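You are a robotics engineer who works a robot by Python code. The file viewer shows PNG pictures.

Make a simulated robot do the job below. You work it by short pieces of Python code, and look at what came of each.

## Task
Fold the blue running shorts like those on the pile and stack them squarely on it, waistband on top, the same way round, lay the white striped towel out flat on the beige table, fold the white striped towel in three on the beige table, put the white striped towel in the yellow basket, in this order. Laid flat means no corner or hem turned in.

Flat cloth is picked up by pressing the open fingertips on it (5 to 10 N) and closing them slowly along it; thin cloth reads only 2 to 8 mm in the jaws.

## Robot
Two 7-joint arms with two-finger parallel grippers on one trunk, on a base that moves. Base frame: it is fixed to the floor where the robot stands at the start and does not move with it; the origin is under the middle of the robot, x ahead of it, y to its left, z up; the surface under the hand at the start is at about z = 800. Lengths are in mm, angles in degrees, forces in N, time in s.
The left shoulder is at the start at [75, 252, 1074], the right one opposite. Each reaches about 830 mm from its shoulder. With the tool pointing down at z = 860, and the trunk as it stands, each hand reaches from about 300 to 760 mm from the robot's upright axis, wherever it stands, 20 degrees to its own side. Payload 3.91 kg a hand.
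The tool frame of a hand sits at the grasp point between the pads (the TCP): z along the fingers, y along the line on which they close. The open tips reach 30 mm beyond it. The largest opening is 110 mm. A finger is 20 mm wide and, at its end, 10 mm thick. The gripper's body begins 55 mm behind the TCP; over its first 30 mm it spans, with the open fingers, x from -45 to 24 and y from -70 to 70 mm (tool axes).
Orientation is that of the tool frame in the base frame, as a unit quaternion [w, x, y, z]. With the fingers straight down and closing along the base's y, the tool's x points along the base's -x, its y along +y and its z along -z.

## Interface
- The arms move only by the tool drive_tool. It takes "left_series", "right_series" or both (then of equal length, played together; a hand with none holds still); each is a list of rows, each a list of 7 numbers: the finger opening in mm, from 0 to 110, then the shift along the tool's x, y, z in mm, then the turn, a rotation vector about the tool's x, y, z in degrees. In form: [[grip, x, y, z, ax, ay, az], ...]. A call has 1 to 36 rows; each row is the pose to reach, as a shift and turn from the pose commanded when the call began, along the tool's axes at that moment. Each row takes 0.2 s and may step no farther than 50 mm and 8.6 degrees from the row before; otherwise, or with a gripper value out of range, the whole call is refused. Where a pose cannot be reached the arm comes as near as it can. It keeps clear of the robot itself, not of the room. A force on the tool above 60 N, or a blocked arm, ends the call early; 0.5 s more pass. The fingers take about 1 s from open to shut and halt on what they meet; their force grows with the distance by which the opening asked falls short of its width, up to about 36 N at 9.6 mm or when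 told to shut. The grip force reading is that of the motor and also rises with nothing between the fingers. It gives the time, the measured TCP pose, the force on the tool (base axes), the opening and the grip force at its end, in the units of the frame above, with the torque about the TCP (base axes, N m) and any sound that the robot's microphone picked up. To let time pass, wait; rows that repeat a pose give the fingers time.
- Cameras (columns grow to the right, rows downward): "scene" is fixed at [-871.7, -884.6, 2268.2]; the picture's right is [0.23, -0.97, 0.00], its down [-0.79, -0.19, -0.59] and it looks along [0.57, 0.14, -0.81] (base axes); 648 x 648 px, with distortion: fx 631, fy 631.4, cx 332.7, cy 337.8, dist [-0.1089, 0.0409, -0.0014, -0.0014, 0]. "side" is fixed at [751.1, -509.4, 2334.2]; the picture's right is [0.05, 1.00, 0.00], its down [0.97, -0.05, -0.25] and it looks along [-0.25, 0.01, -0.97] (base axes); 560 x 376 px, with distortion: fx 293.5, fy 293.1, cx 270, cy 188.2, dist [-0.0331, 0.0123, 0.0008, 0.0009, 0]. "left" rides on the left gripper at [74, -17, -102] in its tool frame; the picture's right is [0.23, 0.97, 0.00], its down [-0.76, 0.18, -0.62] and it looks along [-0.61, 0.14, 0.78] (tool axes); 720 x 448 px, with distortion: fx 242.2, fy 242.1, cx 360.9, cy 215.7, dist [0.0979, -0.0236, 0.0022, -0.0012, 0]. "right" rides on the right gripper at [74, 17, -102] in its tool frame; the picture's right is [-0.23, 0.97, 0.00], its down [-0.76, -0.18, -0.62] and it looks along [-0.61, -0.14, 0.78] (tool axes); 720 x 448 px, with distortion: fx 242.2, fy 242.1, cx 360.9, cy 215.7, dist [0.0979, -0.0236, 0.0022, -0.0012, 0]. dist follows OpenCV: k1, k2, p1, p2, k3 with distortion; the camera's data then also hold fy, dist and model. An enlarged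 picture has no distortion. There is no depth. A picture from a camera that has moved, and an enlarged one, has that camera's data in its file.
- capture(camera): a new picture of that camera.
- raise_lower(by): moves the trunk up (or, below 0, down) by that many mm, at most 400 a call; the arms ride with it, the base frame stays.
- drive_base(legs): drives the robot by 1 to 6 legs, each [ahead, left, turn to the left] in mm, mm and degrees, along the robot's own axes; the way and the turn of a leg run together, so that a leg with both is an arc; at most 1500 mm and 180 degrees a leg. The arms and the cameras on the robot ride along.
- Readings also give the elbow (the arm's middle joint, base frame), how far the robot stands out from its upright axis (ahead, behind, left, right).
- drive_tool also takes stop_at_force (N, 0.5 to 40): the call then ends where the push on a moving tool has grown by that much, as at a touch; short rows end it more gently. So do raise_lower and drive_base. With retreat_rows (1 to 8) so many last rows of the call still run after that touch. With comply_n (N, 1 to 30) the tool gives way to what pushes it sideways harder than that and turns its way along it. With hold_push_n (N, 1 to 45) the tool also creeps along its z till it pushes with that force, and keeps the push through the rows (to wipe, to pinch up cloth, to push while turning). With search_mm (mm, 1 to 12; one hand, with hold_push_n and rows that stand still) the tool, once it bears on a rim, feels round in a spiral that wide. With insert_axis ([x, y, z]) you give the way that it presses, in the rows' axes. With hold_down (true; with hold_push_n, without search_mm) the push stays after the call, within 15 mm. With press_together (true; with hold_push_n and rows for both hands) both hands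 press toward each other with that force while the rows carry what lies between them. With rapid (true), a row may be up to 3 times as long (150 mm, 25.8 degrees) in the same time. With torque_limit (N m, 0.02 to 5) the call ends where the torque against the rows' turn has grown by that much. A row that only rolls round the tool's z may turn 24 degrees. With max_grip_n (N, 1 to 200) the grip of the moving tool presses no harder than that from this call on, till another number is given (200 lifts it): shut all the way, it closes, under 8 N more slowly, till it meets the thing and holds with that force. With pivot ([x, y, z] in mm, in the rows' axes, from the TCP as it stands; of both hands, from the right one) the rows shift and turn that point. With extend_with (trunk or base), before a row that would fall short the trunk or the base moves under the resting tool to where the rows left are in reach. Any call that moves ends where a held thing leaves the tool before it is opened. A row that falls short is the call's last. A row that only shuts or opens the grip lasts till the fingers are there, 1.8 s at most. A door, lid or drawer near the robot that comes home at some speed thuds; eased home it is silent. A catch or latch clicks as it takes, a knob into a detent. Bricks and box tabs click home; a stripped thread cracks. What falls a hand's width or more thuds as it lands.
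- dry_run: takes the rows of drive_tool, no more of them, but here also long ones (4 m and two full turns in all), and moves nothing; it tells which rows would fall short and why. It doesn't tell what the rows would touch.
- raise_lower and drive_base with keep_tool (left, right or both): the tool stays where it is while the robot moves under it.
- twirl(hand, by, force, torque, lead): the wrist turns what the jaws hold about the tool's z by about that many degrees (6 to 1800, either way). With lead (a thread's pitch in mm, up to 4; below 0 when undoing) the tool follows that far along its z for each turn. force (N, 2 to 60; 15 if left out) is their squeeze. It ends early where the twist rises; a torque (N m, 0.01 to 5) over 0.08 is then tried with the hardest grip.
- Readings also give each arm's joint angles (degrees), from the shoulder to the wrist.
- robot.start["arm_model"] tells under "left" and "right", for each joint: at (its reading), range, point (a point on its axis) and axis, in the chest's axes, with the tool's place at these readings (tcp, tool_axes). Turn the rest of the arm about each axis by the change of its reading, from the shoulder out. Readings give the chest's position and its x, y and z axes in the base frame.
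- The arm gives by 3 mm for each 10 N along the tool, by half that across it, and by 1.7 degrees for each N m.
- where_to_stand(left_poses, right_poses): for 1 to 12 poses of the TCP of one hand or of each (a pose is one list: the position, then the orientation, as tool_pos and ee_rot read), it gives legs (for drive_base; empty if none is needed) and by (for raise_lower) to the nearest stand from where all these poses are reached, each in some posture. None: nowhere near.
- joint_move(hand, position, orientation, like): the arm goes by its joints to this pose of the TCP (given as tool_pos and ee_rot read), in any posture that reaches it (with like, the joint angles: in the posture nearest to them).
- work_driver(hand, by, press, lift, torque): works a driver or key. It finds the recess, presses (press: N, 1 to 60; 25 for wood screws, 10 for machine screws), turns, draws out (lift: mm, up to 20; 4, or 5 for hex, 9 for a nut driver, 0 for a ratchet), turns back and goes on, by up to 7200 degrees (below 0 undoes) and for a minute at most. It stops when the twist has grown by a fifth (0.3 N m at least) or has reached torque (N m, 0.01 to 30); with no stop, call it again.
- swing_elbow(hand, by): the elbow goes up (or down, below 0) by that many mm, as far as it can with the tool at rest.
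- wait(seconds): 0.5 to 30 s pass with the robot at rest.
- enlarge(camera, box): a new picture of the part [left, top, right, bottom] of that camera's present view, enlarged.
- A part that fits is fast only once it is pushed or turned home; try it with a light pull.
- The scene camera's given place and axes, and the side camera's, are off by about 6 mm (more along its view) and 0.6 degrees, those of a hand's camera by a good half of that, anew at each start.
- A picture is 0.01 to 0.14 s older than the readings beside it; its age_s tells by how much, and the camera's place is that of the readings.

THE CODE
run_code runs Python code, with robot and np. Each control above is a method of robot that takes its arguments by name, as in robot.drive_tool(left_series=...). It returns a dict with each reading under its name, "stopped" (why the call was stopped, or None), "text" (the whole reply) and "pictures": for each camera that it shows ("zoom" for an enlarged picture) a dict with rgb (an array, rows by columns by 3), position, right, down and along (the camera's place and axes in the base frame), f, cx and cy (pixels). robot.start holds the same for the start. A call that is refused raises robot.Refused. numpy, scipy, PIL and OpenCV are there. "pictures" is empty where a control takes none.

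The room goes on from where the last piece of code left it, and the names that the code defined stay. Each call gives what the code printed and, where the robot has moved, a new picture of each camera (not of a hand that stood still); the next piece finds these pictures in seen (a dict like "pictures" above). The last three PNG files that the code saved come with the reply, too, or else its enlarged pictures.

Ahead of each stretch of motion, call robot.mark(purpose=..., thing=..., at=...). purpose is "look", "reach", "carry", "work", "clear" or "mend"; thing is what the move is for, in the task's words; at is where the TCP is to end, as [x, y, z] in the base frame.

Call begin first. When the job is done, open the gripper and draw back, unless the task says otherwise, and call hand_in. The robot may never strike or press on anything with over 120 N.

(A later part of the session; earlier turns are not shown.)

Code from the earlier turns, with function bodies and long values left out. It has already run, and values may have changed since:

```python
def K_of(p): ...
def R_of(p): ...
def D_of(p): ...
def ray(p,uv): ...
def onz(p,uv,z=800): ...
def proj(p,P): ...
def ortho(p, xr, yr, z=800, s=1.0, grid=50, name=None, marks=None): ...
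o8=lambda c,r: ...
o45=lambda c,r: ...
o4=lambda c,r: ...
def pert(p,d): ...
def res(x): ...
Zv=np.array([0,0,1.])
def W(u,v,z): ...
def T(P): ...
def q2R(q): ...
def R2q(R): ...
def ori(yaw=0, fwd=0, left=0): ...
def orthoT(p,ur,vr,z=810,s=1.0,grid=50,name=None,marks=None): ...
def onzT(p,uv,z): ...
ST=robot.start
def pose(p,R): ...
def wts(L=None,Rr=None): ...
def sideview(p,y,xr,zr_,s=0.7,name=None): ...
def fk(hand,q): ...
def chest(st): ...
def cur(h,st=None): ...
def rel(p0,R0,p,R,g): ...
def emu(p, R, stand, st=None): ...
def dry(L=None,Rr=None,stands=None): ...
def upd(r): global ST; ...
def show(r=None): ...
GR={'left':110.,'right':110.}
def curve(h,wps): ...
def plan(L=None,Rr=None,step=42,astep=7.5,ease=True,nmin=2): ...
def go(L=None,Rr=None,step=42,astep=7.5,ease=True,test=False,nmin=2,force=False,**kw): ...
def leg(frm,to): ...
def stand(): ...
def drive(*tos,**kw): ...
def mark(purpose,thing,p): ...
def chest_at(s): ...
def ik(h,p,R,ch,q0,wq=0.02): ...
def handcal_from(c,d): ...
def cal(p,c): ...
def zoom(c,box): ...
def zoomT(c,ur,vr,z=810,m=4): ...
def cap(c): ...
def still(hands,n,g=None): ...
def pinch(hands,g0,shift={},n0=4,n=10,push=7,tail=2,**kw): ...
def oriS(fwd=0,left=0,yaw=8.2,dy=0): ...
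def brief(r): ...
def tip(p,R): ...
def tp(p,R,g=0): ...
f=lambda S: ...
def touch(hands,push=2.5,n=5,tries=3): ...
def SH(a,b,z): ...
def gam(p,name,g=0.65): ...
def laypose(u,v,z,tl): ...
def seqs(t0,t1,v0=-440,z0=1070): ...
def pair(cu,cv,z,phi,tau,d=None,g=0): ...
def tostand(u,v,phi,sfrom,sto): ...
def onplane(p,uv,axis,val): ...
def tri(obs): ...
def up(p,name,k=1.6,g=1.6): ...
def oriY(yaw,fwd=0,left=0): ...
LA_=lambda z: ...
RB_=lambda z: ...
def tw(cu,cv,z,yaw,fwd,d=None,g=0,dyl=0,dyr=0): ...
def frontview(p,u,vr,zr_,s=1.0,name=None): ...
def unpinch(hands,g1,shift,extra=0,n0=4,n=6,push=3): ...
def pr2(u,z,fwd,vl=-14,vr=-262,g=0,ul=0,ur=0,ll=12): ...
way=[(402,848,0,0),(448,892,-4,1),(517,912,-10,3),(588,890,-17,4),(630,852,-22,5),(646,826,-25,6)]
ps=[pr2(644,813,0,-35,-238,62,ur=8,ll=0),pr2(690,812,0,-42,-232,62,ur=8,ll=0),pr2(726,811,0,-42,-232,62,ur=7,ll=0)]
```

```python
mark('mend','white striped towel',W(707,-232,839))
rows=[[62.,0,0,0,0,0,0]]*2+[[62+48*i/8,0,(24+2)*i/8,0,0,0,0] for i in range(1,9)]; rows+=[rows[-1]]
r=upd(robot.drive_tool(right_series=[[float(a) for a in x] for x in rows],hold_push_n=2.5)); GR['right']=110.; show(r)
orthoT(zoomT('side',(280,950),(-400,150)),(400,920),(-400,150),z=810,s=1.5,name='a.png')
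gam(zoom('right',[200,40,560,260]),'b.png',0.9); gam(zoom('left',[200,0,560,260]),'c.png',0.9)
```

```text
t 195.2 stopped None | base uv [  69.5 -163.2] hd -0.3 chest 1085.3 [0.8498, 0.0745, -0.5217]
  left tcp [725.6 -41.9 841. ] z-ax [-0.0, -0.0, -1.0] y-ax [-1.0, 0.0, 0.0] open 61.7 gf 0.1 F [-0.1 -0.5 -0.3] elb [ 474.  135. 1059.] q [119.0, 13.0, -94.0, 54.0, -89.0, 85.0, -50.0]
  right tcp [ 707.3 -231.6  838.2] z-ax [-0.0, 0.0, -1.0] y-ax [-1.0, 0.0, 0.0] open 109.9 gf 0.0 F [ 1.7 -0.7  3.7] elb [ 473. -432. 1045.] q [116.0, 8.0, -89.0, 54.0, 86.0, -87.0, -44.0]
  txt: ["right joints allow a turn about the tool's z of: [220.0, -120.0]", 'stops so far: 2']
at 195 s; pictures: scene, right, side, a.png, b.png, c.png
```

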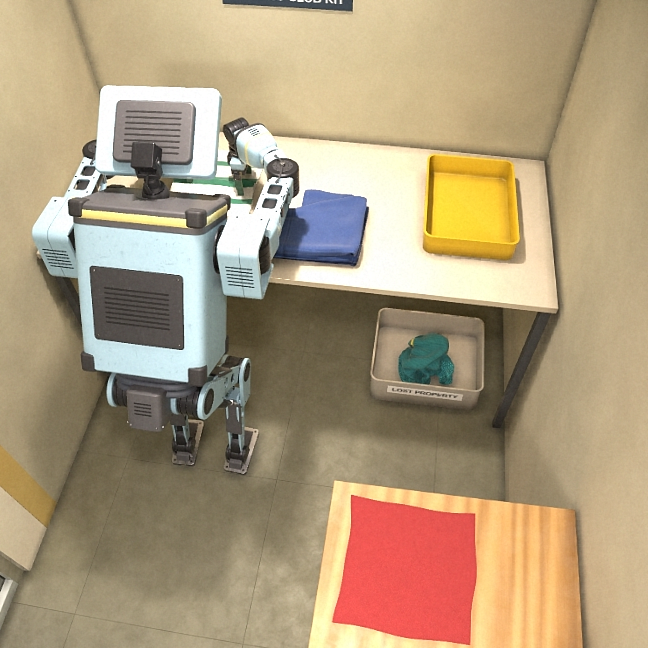

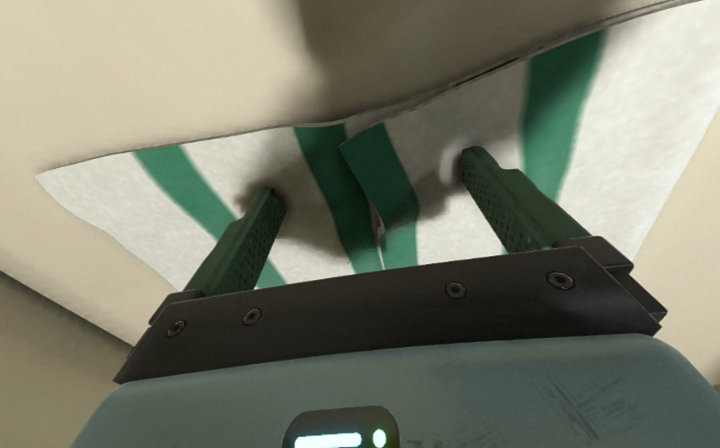

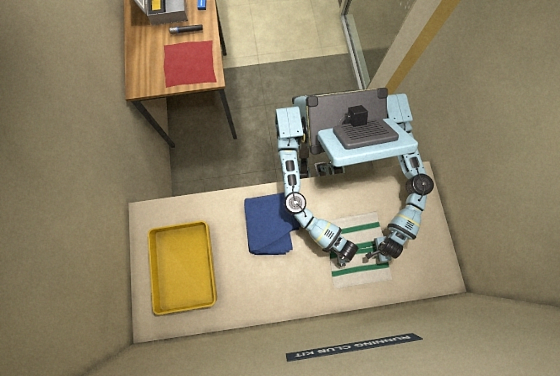

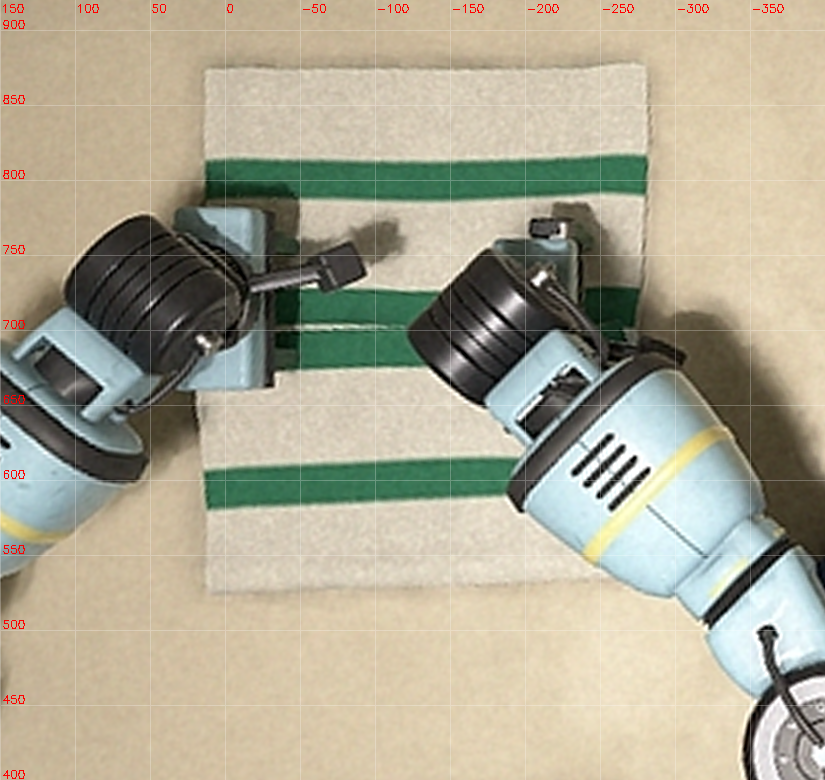

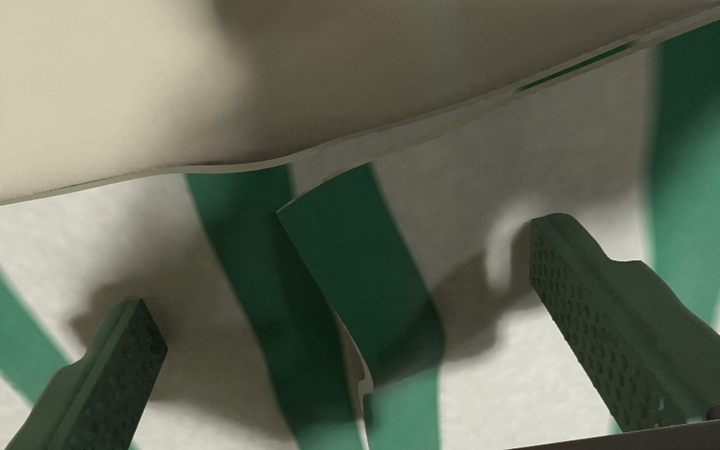

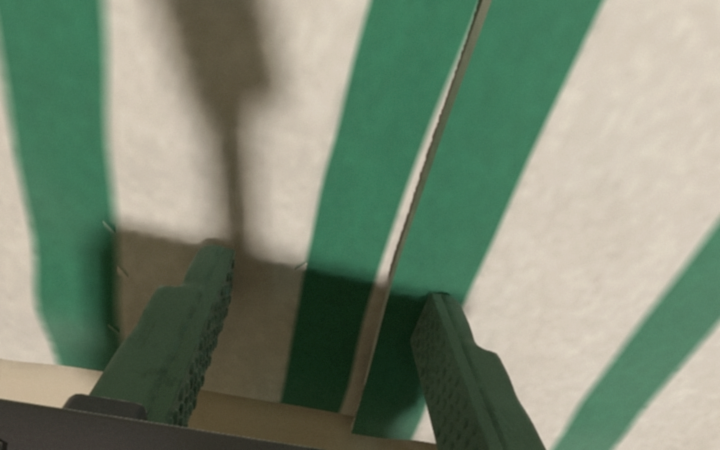

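```python
pl,Rl=cur('left'); pr,Rr_=cur('right')
mark('reach','white striped towel',W(850,-8,843))
ps=pr2(728,850,0,-35,-228,35,ur=5,ll=0)
r=go(L=[(pl+18*Zv,Rl,62),ps[0]],Rr=[(pr+20*Zv,Rr_,110),ps[1]],step=16,nmin=5)
r=drive((190,-140,0))
ps=pr2(850,815,0,-8,-262,35,ur=6,ll=0)
r=go(L=[ps[0]],Rr=[ps[1]],step=18)
def fmarks(h): 
    p,R=cur(h); g=ST[h+'_opening']/2
    return [T(p+R.apply([x,y,30])) for x in(-10,10) for y in(-g-10,-g,g,g+10)]
orthoT(cap('left'),(790,920),(-80,60),z=804,s=5,grid=10,name='a.png',marks=fmarks('left'))
orthoT(cap('right'),(790,920),(-330,-190),z=806,s=5,grid=10,name='b.png',marks=fmarks('right'))
```

```text
t 196.6 stopped None | base uv [  69.5 -163.2] hd -0.3 chest 1085.3 [0.8497, 0.0744, -0.522]
  left tcp [728.  -35.1 879.8] z-ax [0.01, -0.0, -1.0] y-ax [-1.0, 0.0, -0.01] open 35.0 gf 0.1 F [-0.1 -0.2 -0.3] elb [ 474.  141. 1079.] q [122.0, 14.0, -93.0, 55.0, -88.0, 88.0, -50.0]
  right tcp [ 732.4 -228.9  879.5] z-ax [-0.0, 0.0, -1.0] y-ax [-1.0, 0.0, 0.0] open 35.3 gf 0.1 F [ 0.3 -0.5 -0.3] elb [ 475. -399. 1066.] q [120.0, 2.0, -86.0, 42.0, 86.0, -91.0, -51.0]
  txt: ["left joints allow a turn about the tool's z of: [120.0, -220.0]", "right joints allow a turn about the tool's z of: [220.0, -120.0]", 'stops so far: 2']
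legs [[120.0, 24.0, 0.0]]
t 198.4 stopped None | base uv [ 189.2 -136.9] hd -0.0 chest 1085.3 [0.8495, 0.08, -0.5215]
  left tcp [844.9  -7.7 880.1] z-ax [0.01, -0.0, -1.0] y-ax [-1.0, -0.0, -0.01] open 35.0 gf 0.1 F [-0.  -0.2  0.3] elb [ 590.  168. 1079.] q [122.0, 14.0, -93.0, 54.0, -88.0, 88.0, -50.0]
  right tcp [ 851.2 -200.3  879.6] z-ax [-0.0, 0.0, -1.0] y-ax [-1.0, -0.0, 0.0] open 35.3 gf 0.1 F [ 0.2 -0.7 -0.6] elb [ 595. -372. 1066.] q [120.0, 2.0, -86.0, 41.0, 86.0, -91.0, -51.0]
  txt: ['stops so far: 2']
t 200.1 stopped None | base uv [ 189.5 -136.8] hd -0.0 chest 1085.5 [0.8493, 0.0799, -0.5219]
  left tcp [851.   -7.4 844.6] z-ax [-0.0, -0.0, -1.0] y-ax [-1.0, 0.0, 0.0] open 35.0 gf 0.1 F [-0.2 -0.1 -0.4] elb [ 591.  157. 1060.] q [119.0, 12.0, -94.0, 50.0, -89.0, 85.0, -52.0]
  right tcp [ 856.2 -261.9  844.8] z-ax [-0.0, 0.0, -1.0] y-ax [-1.0, -0.0, 0.0] open 35.3 gf 0.2 F [ 0.1 -0.8 -0.6] elb [ 593. -422. 1046.] q [116.0, 11.0, -86.0, 48.0, 84.0, -88.0, -53.0]
  txt: ["left joints allow a turn about the tool's z of: [120.0, -220.0]", "right joints allow a turn about the tool's z of: [220.0, -110.0]", 'stops so far: 2']
at 200 s; pictures: scene, right, left, side, a.png, b.png
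```

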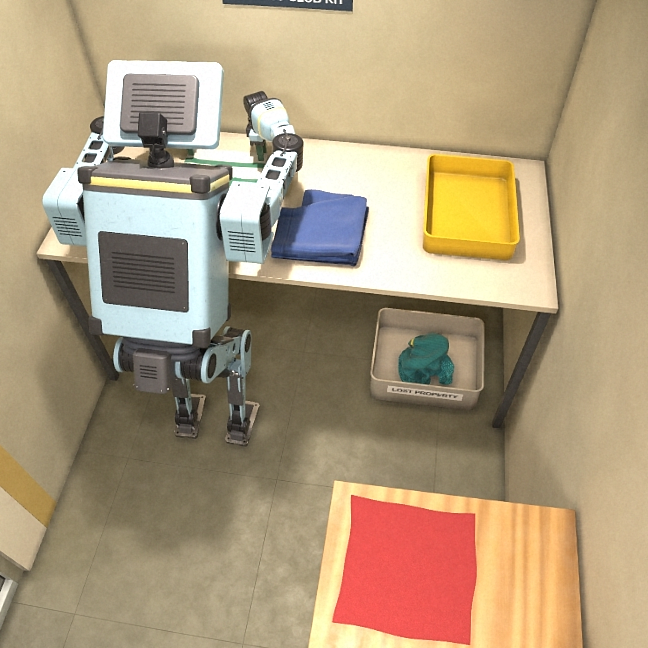

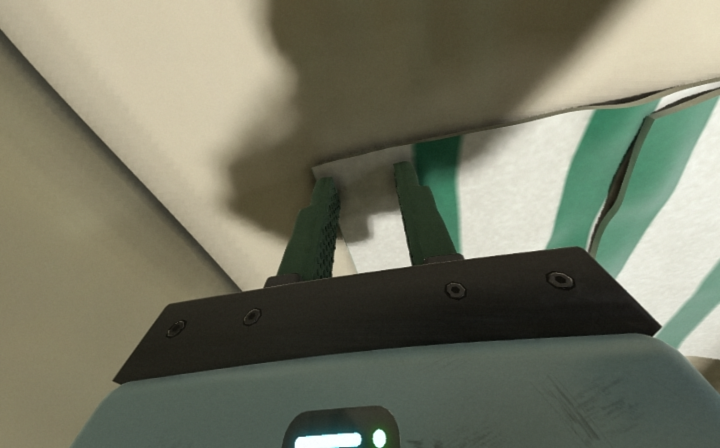

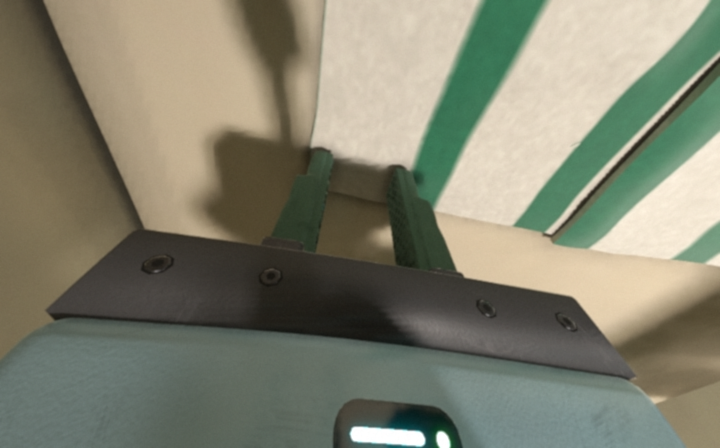

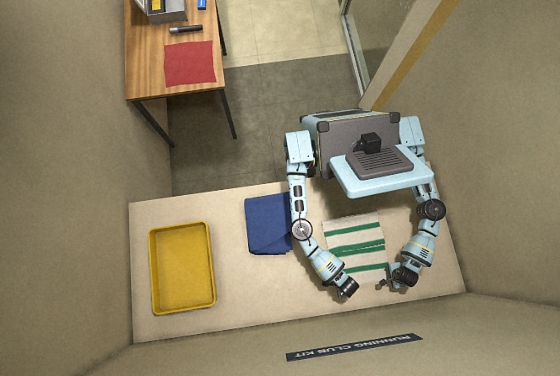

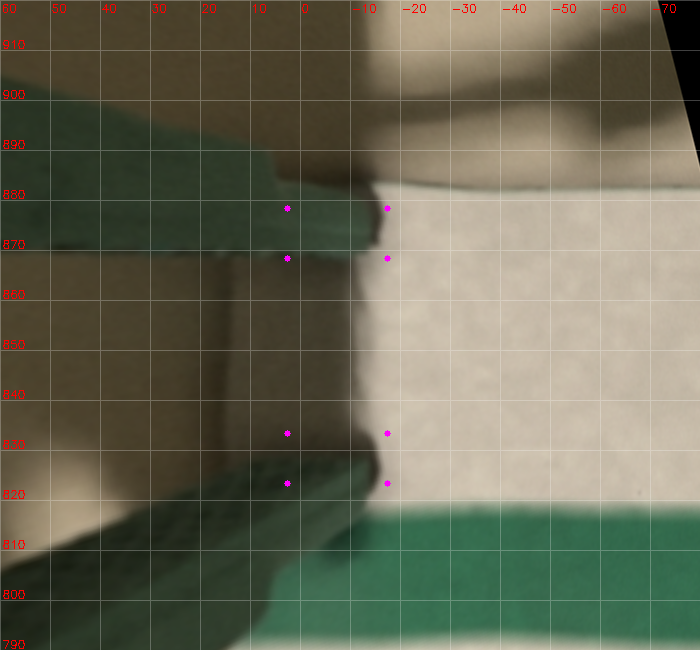

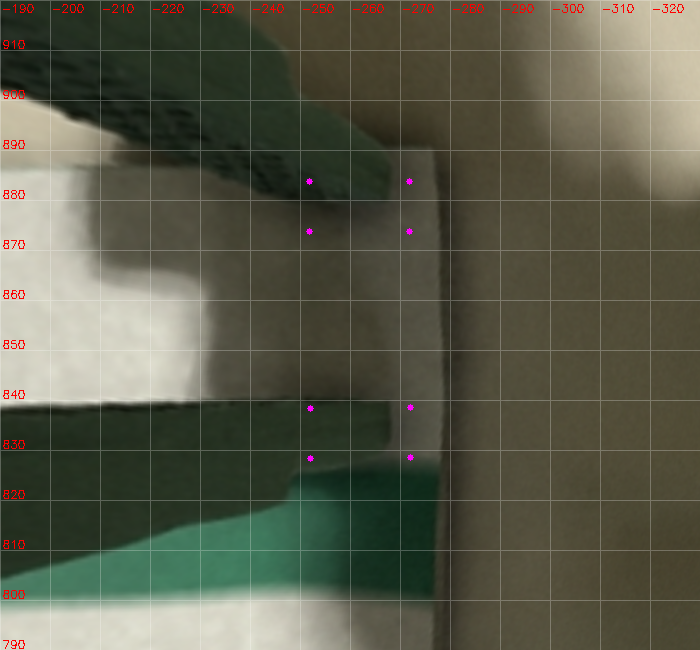

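```python
mark('work','white striped towel',W(836,-8,834))
r=pinch(['left','right'],35,{'left':1,'right':1},n0=7,n=5,push=7,tail=2)
way=[(826,848,0,0),(785,890,6,0),(718,912,16,0),(652,894,27,-1),(614,858,35,-2),(599,832,40,-2)]
ps=[pr2(u,z,fw,-8+dv,-262+dv,0,ur=6,ll=0) for u,z,fw,dv in way]
go(L=[p[0] for p in ps],Rr=[p[1] for p in ps],step=24,astep=5,test=True)
gam(zoom('right',[260,80,480,220]),'b.png',0.8); gam(zoom('left',[260,80,480,220]),'c.png',0.8)
```

```text
t 203.3 stopped None | base uv [ 189.5 -136.8] hd -0.0 chest 1085.5 [0.8497, 0.08, -0.5212]
  left tcp [836.7  -8.  834.1] z-ax [-0.0, -0.0, -1.0] y-ax [-1.0, 0.0, 0.0] open 4.0 gf 28.6 F [ 1.6 -0.4  7.1] elb [ 588.  173. 1055.] q [118.0, 15.0, -94.0, 57.0, -90.0, 84.0, -48.0]
  right tcp [ 842.1 -261.5  835.6] z-ax [0.01, 0.01, -1.0] y-ax [-1.0, -0.0, -0.01] open 4.3 gf 26.3 F [ 2.1 -1.   7.3] elb [ 590. -441. 1038.] q [115.0, 14.0, -86.0, 55.0, 83.0, -88.0, -49.0]
  txt: ["left joints allow a turn about the tool's z of: [120.0, -220.0]", "right joints allow a turn about the tool's z of: [220.0, -120.0]", 'stops so far: 2']
rows 16 left hand would fall short: row 15, 16 (row 15: joint 4 at its end (1 is at the shoulder); short by 15.0 mm and 2.0 degrees; the last pose is in reach with the trunk moved by 50.0 mm; with extend_with the robot looks for a place from which the rows are in reach)
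right hand would fall short: row 16 (row 16: joint 4 at its end (1 is at the shoulder); short by 10.0 mm and 2.0 degrees; the last pose is in reach with the trunk moved by 50.0 mm; with extend_with the robot looks for a place from which the rows are in reach)
at 203 s; pictures: scene, right, left, side, b.png, c.png
```

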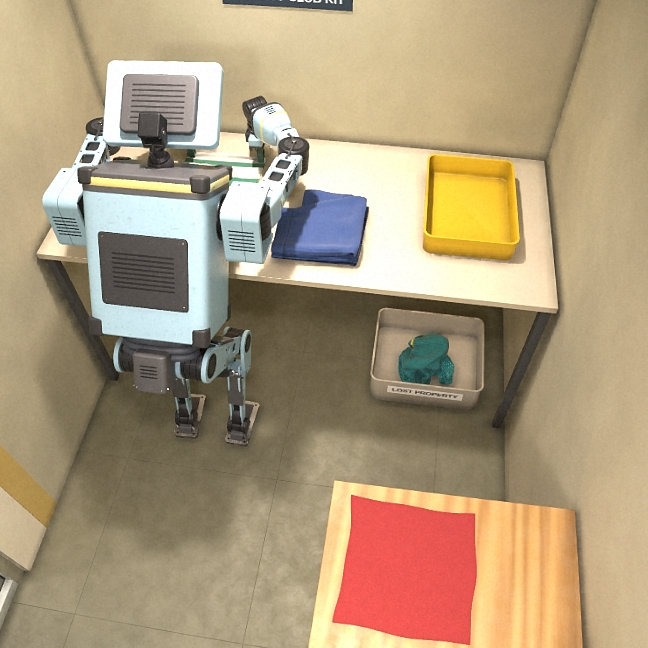

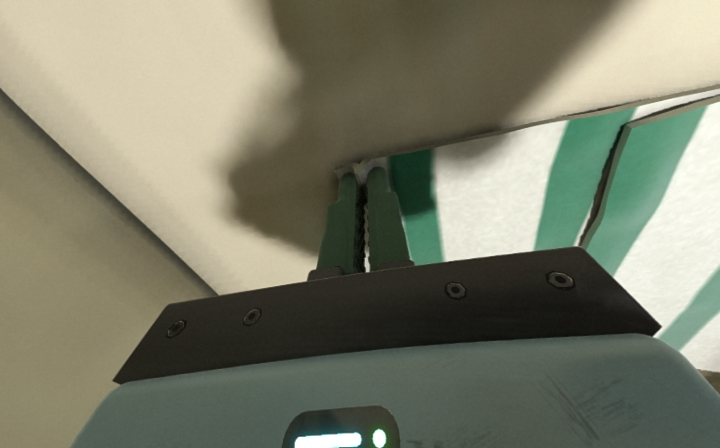

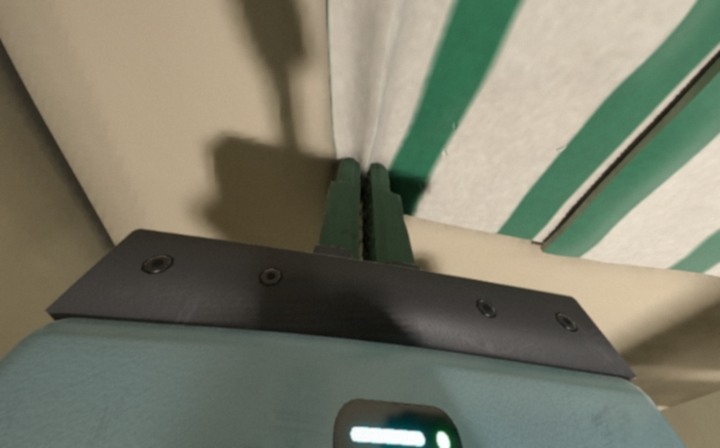

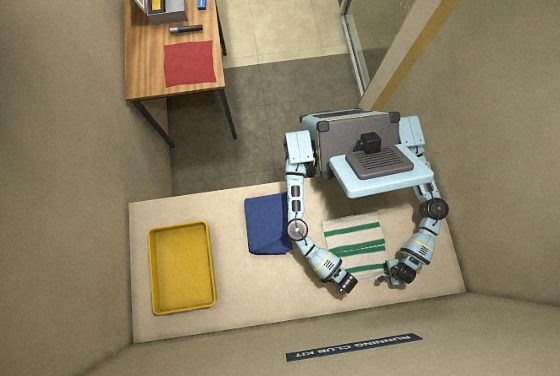

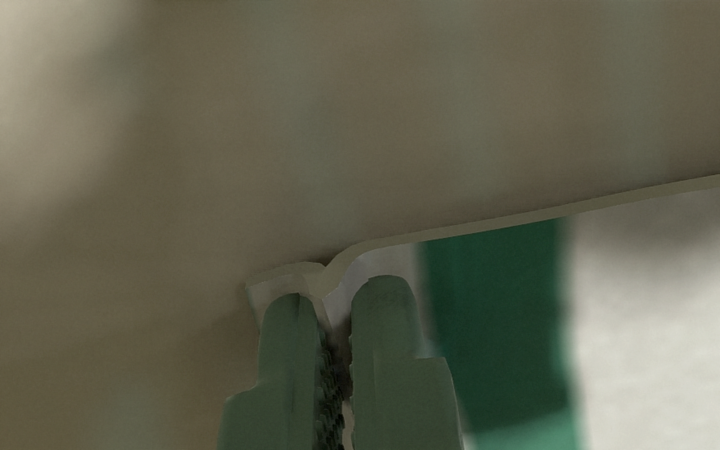

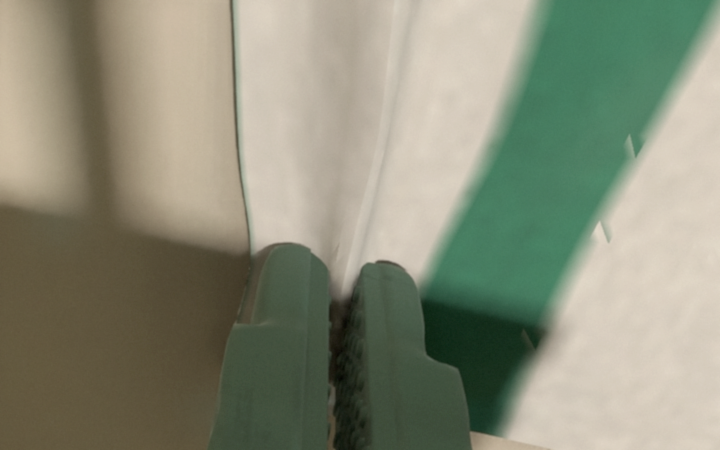

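```python
way=[(826,848,0,0),(782,897,8,4)]
ps=[pr2(u,z,fw,-8,-262,0,ur=6,ll=ll) for u,z,fw,ll in way]
mark('work','white striped towel',pr2(599,832,30,-10,-264,0,ur=6)[0][0])
r=go(L=[p[0] for p in ps],Rr=[p[1] for p in ps],step=24,astep=5)
s=stand(); r=drive((s[0]-118,s[1],s[2]))
way=[(622,868,22,9),(599,832,30,12)]
ps=[pr2(u,z,fw,-10,-264,0,ur=6,ll=ll) for u,z,fw,ll in way]
r=go(L=[p[0] for p in ps],Rr=[p[1] for p in ps],step=20,astep=5)
orthoT(zoomT('side',(280,950),(-400,150)),(400,920),(-400,150),z=812,s=1.5,name='a.png')
gam(zoom('right',[160,40,560,280]),'b.png',0.9); gam(zoom('left',[160,40,560,280]),'c.png',0.9)
```

```text
t 205.0 stopped None | base uv [ 189.5 -136.8] hd -0.0 chest 1084.3 [0.8487, 0.0799, -0.5229]
  left tcp [776.7  -9.5 922.9] z-ax [0.14, 0.07, -0.99] y-ax [-0.99, -0.0, -0.14] open 4.0 gf 28.6 F [ 0.4 -0.6 -0.7] elb [ 572.  229. 1109.] q [128.0, 25.0, -94.0, 86.0, -93.0, 90.0, -30.0]
  right tcp [ 783.3 -262.3  923.2] z-ax [0.13, -0.0, -0.99] y-ax [-0.99, 0.0, -0.13] open 4.3 gf 26.2 F [ 0.7 -0.9 -0.1] elb [ 575. -508. 1077.] q [122.0, 26.0, -84.0, 85.0, 83.0, -93.0, -31.0]
  txt: ["left joints allow a turn about the tool's z of: [140.0, -200.0]", "right joints allow a turn about the tool's z of: [200.0, -140.0]", 'stops so far: 2']
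legs [[-118.0, -0.0, -0.0]]
t 206.7 stopped None | base uv [  68.3 -140.6] hd 0.3 chest 1084.5 [0.8489, 0.0812, -0.5222]
  left tcp [656.5  -8.9 923.1] z-ax [0.14, 0.07, -0.99] y-ax [-0.99, -0.0, -0.14] open 4.0 gf 28.4 F [-0.1 -0.7 -0.1] elb [ 453.  229. 1108.] q [128.0, 25.0, -94.0, 86.0, -93.0, 89.0, -29.0]
  right tcp [ 663.7 -261.8  923.1] z-ax [0.13, -0.0, -0.99] y-ax [-0.99, 0.0, -0.13] open 4.3 gf 25.9 F [ 0.6 -0.4 -0.1] elb [ 455. -507. 1077.] q [122.0, 26.0, -84.0, 84.0, 83.0, -93.0, -31.0]
  txt: ['stops so far: 2']
t 208.8 stopped None | base uv [  67.9 -140.6] hd 0.3 chest 1084.4 [0.8486, 0.0811, -0.5228]
  left tcp [584.1 -16.6 856.9] z-ax [0.49, 0.2, -0.85] y-ax [-0.86, 0.0, -0.5] open 4.0 gf 28.1 F [ 0.1 -0.3  0. ] elb [ 448.  242. 1086.] q [125.0, 28.0, -104.0, 116.0, -122.0, 90.0, 4.0]
  right tcp [ 589.8 -263.9  857.7] z-ax [0.5, 0.0, -0.87] y-ax [-0.87, 0.0, -0.5] open 4.3 gf 25.8 F [ 0.4 -0.6  0. ] elb [ 425. -564. 1035.] q [114.0, 37.0, -91.0, 119.0, 52.0, -85.0, -6.0]
  txt: ["left joints allow a turn about the tool's z of: [190.0, -190.0]", "right joints allow a turn about the tool's z of: [220.0, -190.0]", 'stops so far: 2']
at 209 s; pictures: scene, right, left, side, a.png, b.png, c.png
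```

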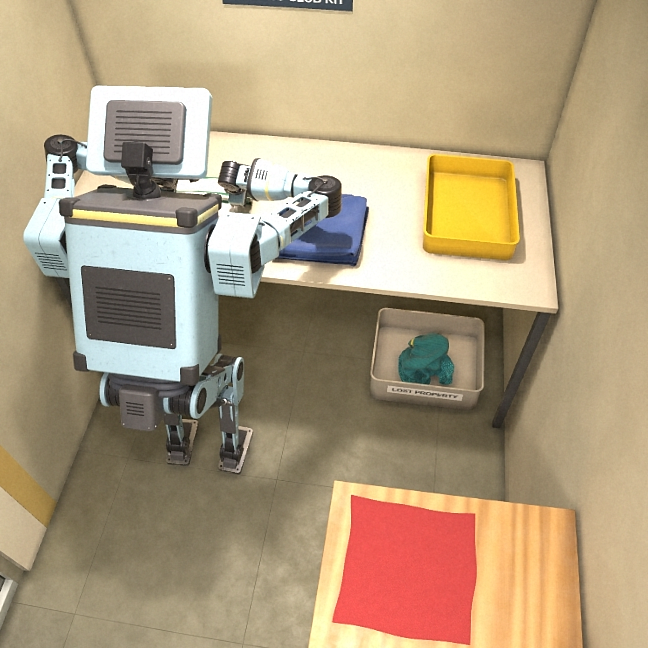

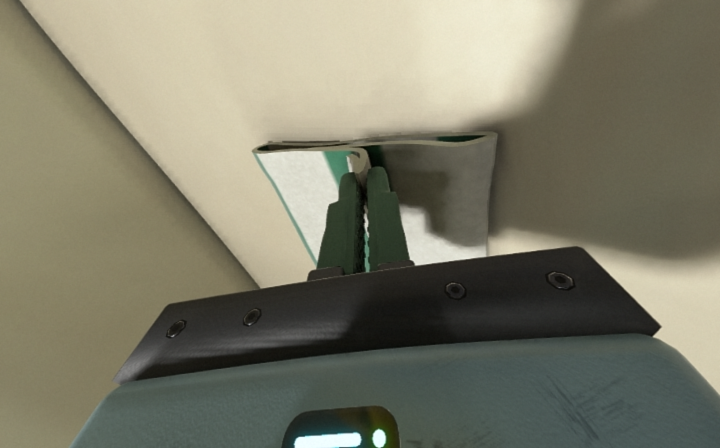

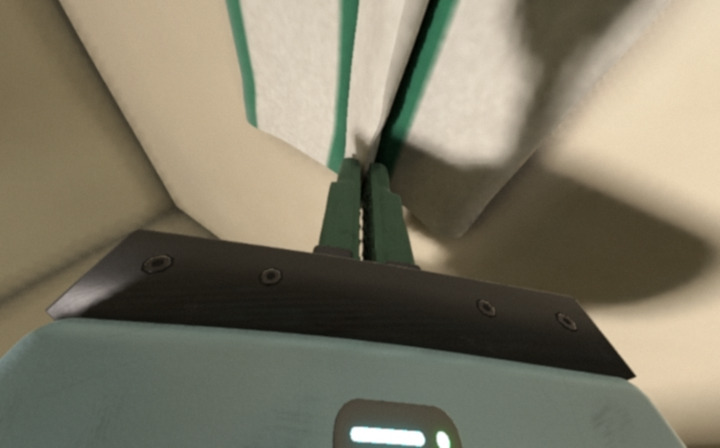

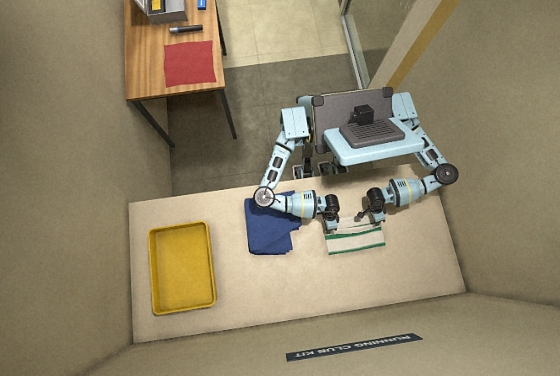

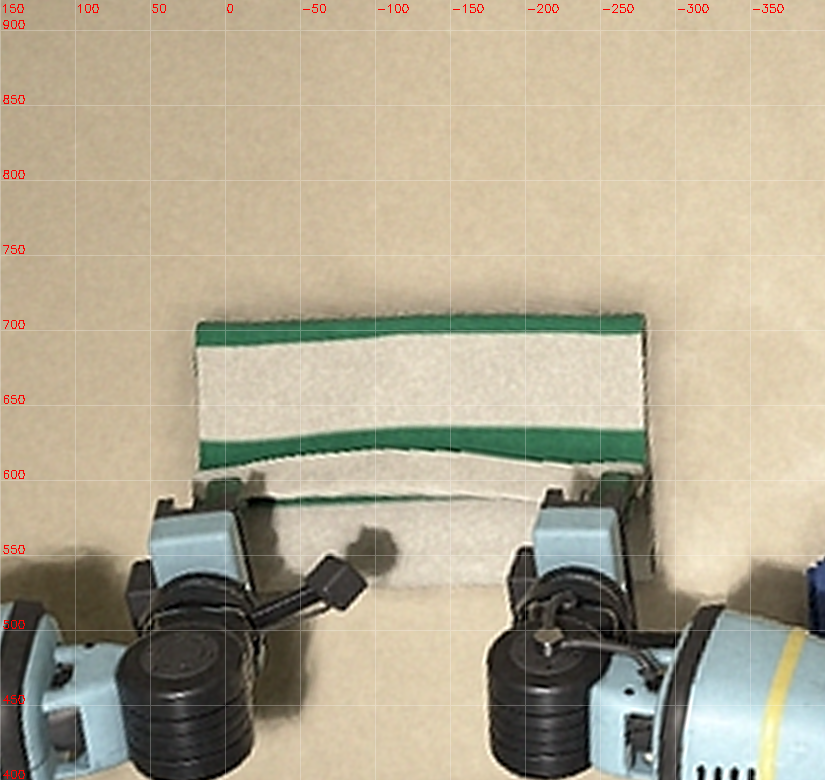

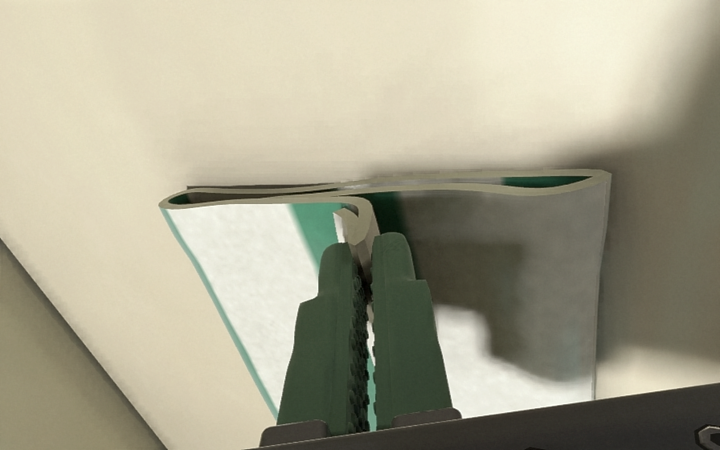

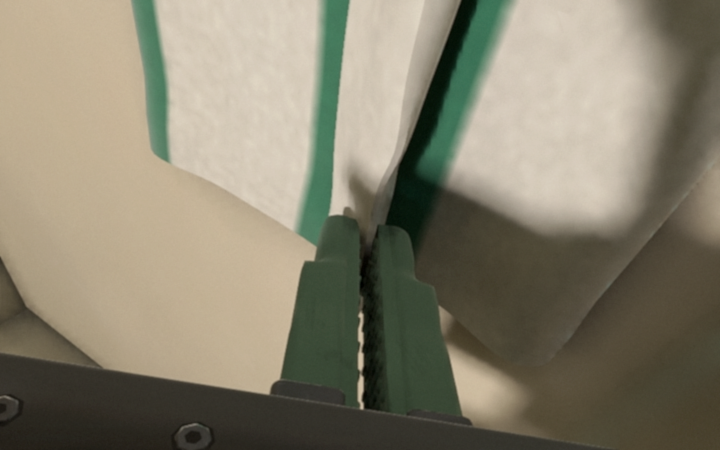

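```python
def pr3(u,zl,zr,fwd,vl,vr,g,ur=6,ll=0):
    a=pr2(u,zl,fwd,vl,vr,g,ur=ur,ll=ll)[0]; b=pr2(u,zr,fwd,vl,vr,g,ur=ur,ll=ll)[1]; return a,b
ps=[pr3(598,833,834,26,-10,-264,18,ll=11),pr3(600,836,838,8,-20,-254,68,ll=8),pr3(600,822,824,-4,-42,-230,68,ll=4),pr3(555,821,823.5,-4,-45,-228,68,ll=4),pr3(508,820,822.5,-4,-45,-228,68,ll=4)]
mark('work','white striped towel',ps[-1][0][0])
r=go(L=[p[0] for p in ps[:3]],Rr=[p[1] for p in ps[:3]],step=14,astep=5)
gam(zoom('right',[160,40,560,280]),'b.png',0.9); gam(zoom('left',[160,0,560,280]),'c.png',0.9)
```

```text
t 211.2 stopped None | base uv [  67.8 -140.6] hd 0.3 chest 1085.3 [0.8491, 0.0812, -0.5219]
  left tcp [602.9 -44.4 851.8] z-ax [-0.07, 0.07, -0.99] y-ax [-1.0, -0.0, 0.07] open 68.3 gf 0.1 F [-0.2  0.1  0. ] elb [ 461.  207. 1071.] q [121.0, 21.0, -96.0, 87.0, -88.0, 90.0, -25.0]
  right tcp [ 608.4 -229.9  854.1] z-ax [-0.07, -0.0, -1.0] y-ax [-1.0, -0.0, 0.07] open 67.7 gf 0.2 F [ 0.3 -1.3 -0.5] elb [ 459. -492. 1038.] q [114.0, 23.0, -85.0, 87.0, 87.0, -94.0, -26.0]
  txt: ["left joints allow a turn about the tool's z of: [140.0, -200.0]", "right joints allow a turn about the tool's z of: [200.0, -140.0]", 'stops so far: 2']
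at 211 s; pictures: scene, right, left, side, b.png, c.png
```

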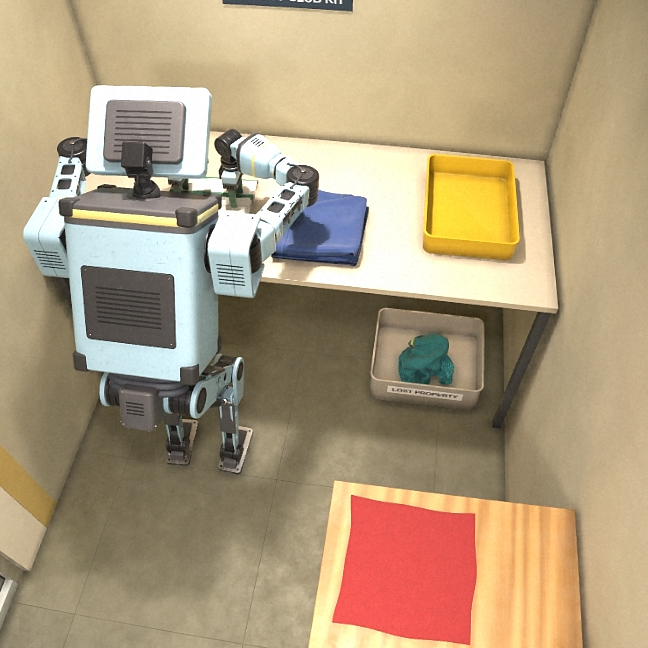

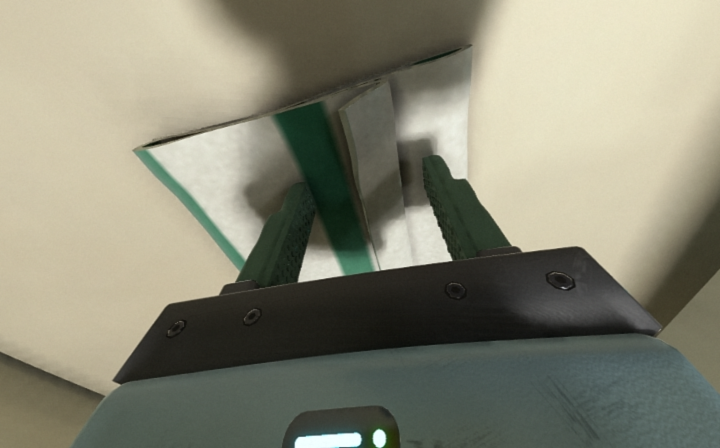

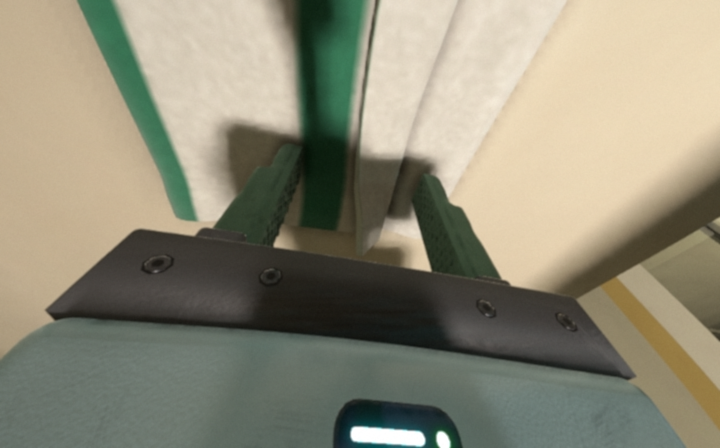

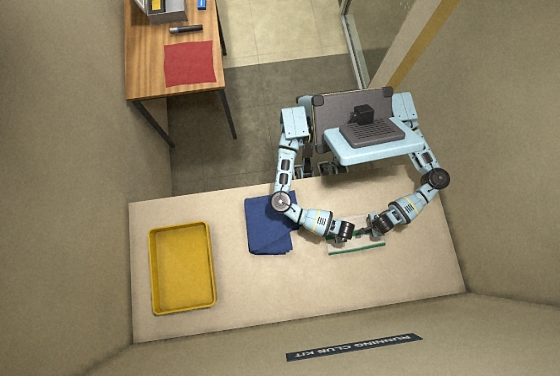

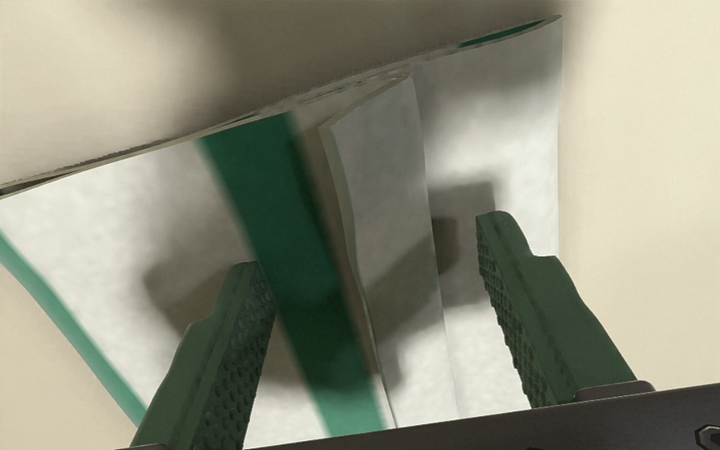

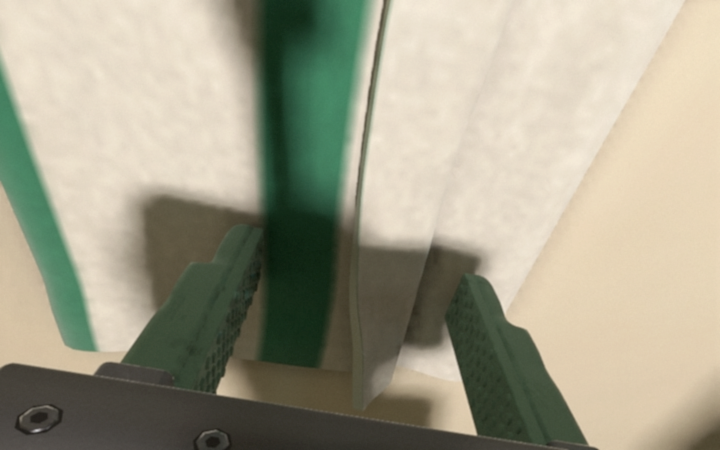

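```python
r=go(L=[p[0] for p in ps[3:]],Rr=[p[1] for p in ps[3:]],step=14,astep=5)
orthoT(zoomT('side',(280,950),(-400,150)),(400,920),(-400,150),z=812,s=1.5,name='a.png')
gam(zoom('right',[60,40,460,280]),'b.png',0.9); gam(zoom('left',[60,0,460,280]),'c.png',0.9)
```

```text
t 213.4 stopped None | base uv [  67.9 -140.6] hd 0.3 chest 1084.5 [0.8486, 0.0811, -0.5228]
  left tcp [509.7 -46.3 849.6] z-ax [-0.07, 0.07, -0.99] y-ax [-1.0, -0.0, 0.07] open 68.3 gf 0.4 F [ 0.3 -0.1  0. ] elb [ 451.  239. 1068.] q [121.0, 27.0, -95.0, 109.0, -89.0, 90.0, -8.0]
  right tcp [ 515.6 -227.8  852.9] z-ax [-0.07, -0.0, -1.0] y-ax [-1.0, -0.0, 0.07] open 67.7 gf 0.0 F [ 0.  -0.7 -0.4] elb [ 446. -525. 1036.] q [114.0, 29.0, -87.0, 109.0, 88.0, -93.0, -10.0]
  txt: ["left joints allow a turn about the tool's z of: [160.0, -180.0]", "right joints allow a turn about the tool's z of: [180.0, -160.0]", 'stops so far: 2']
at 213 s; pictures: scene, right, left, side, a.png, b.png, c.png
```

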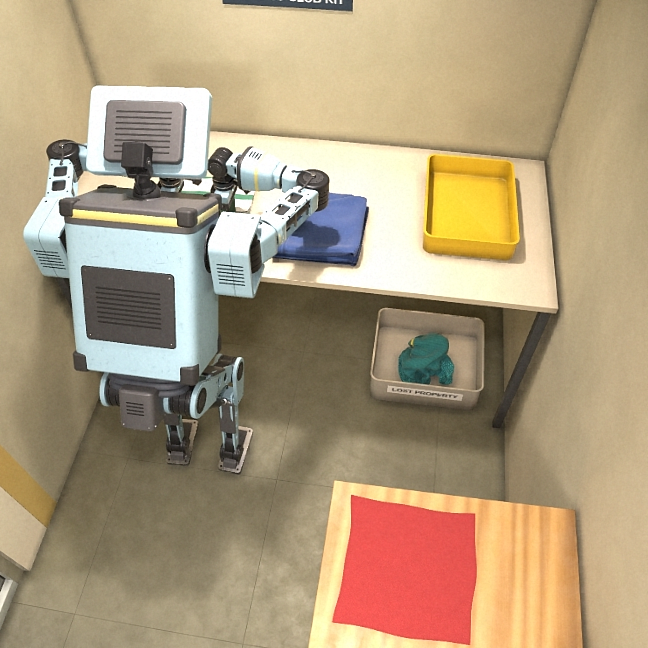

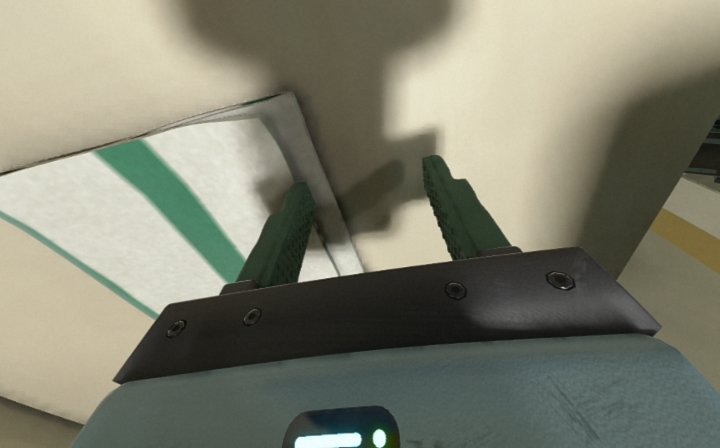

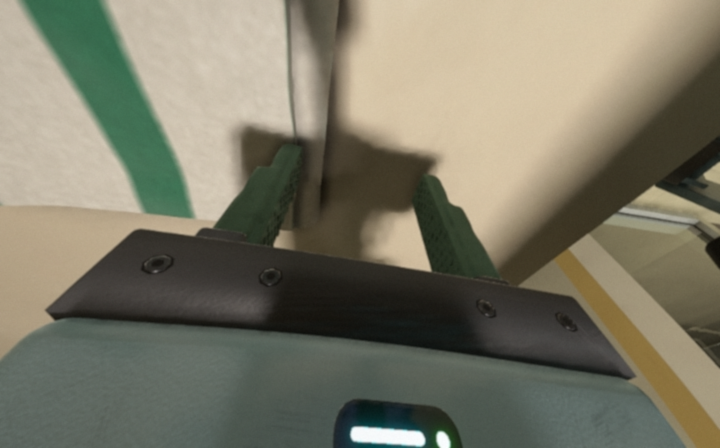

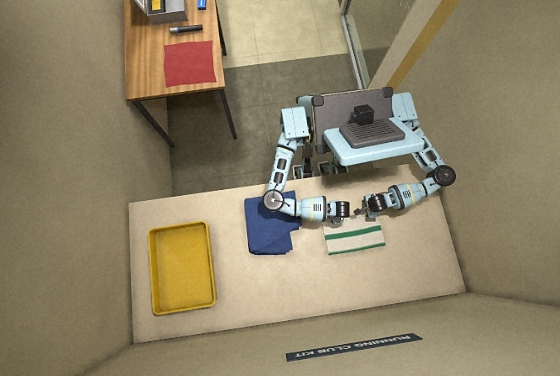

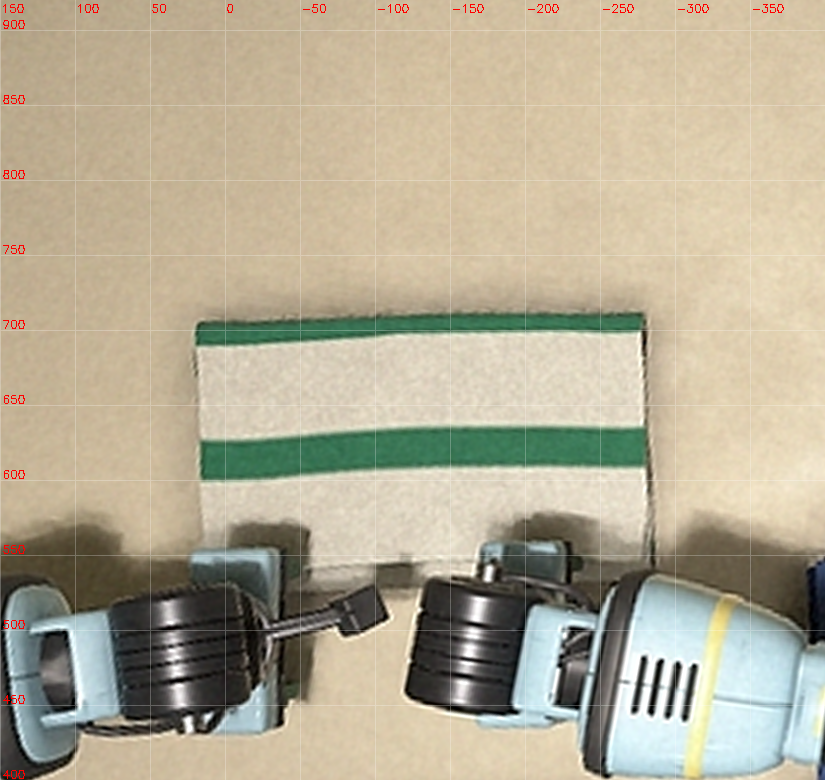

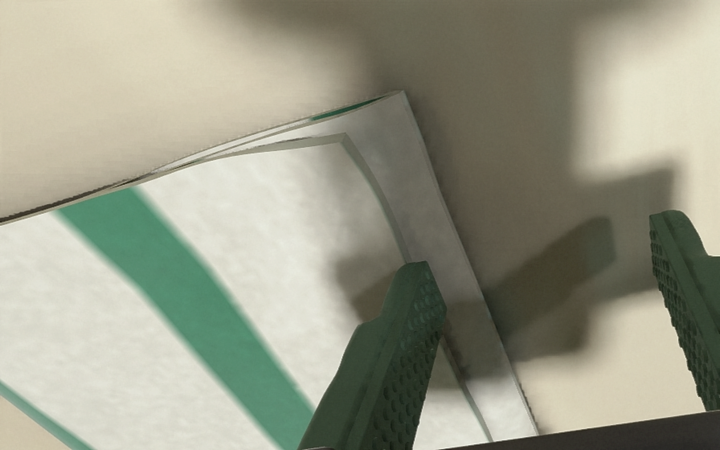

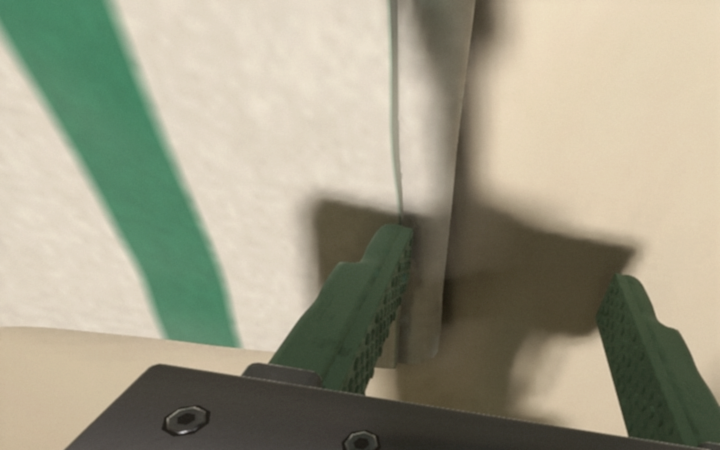

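```python
bs=zoom('side',[135,205,235,325]); bc=zoom('scene',[410,145,530,265])
orthoT(bs,(380,920),(-1230,-800),z=893,s=1.6,name='a.png')
orthoT(bc,(380,920),(-1230,-800),z=893,s=1.6,name='b.png')
orthoT(bs,(380,920),(-1230,-800),z=809,s=1.6,name='c.png')
```

```text
at 213 s; pictures: a.png, b.png, c.png
```

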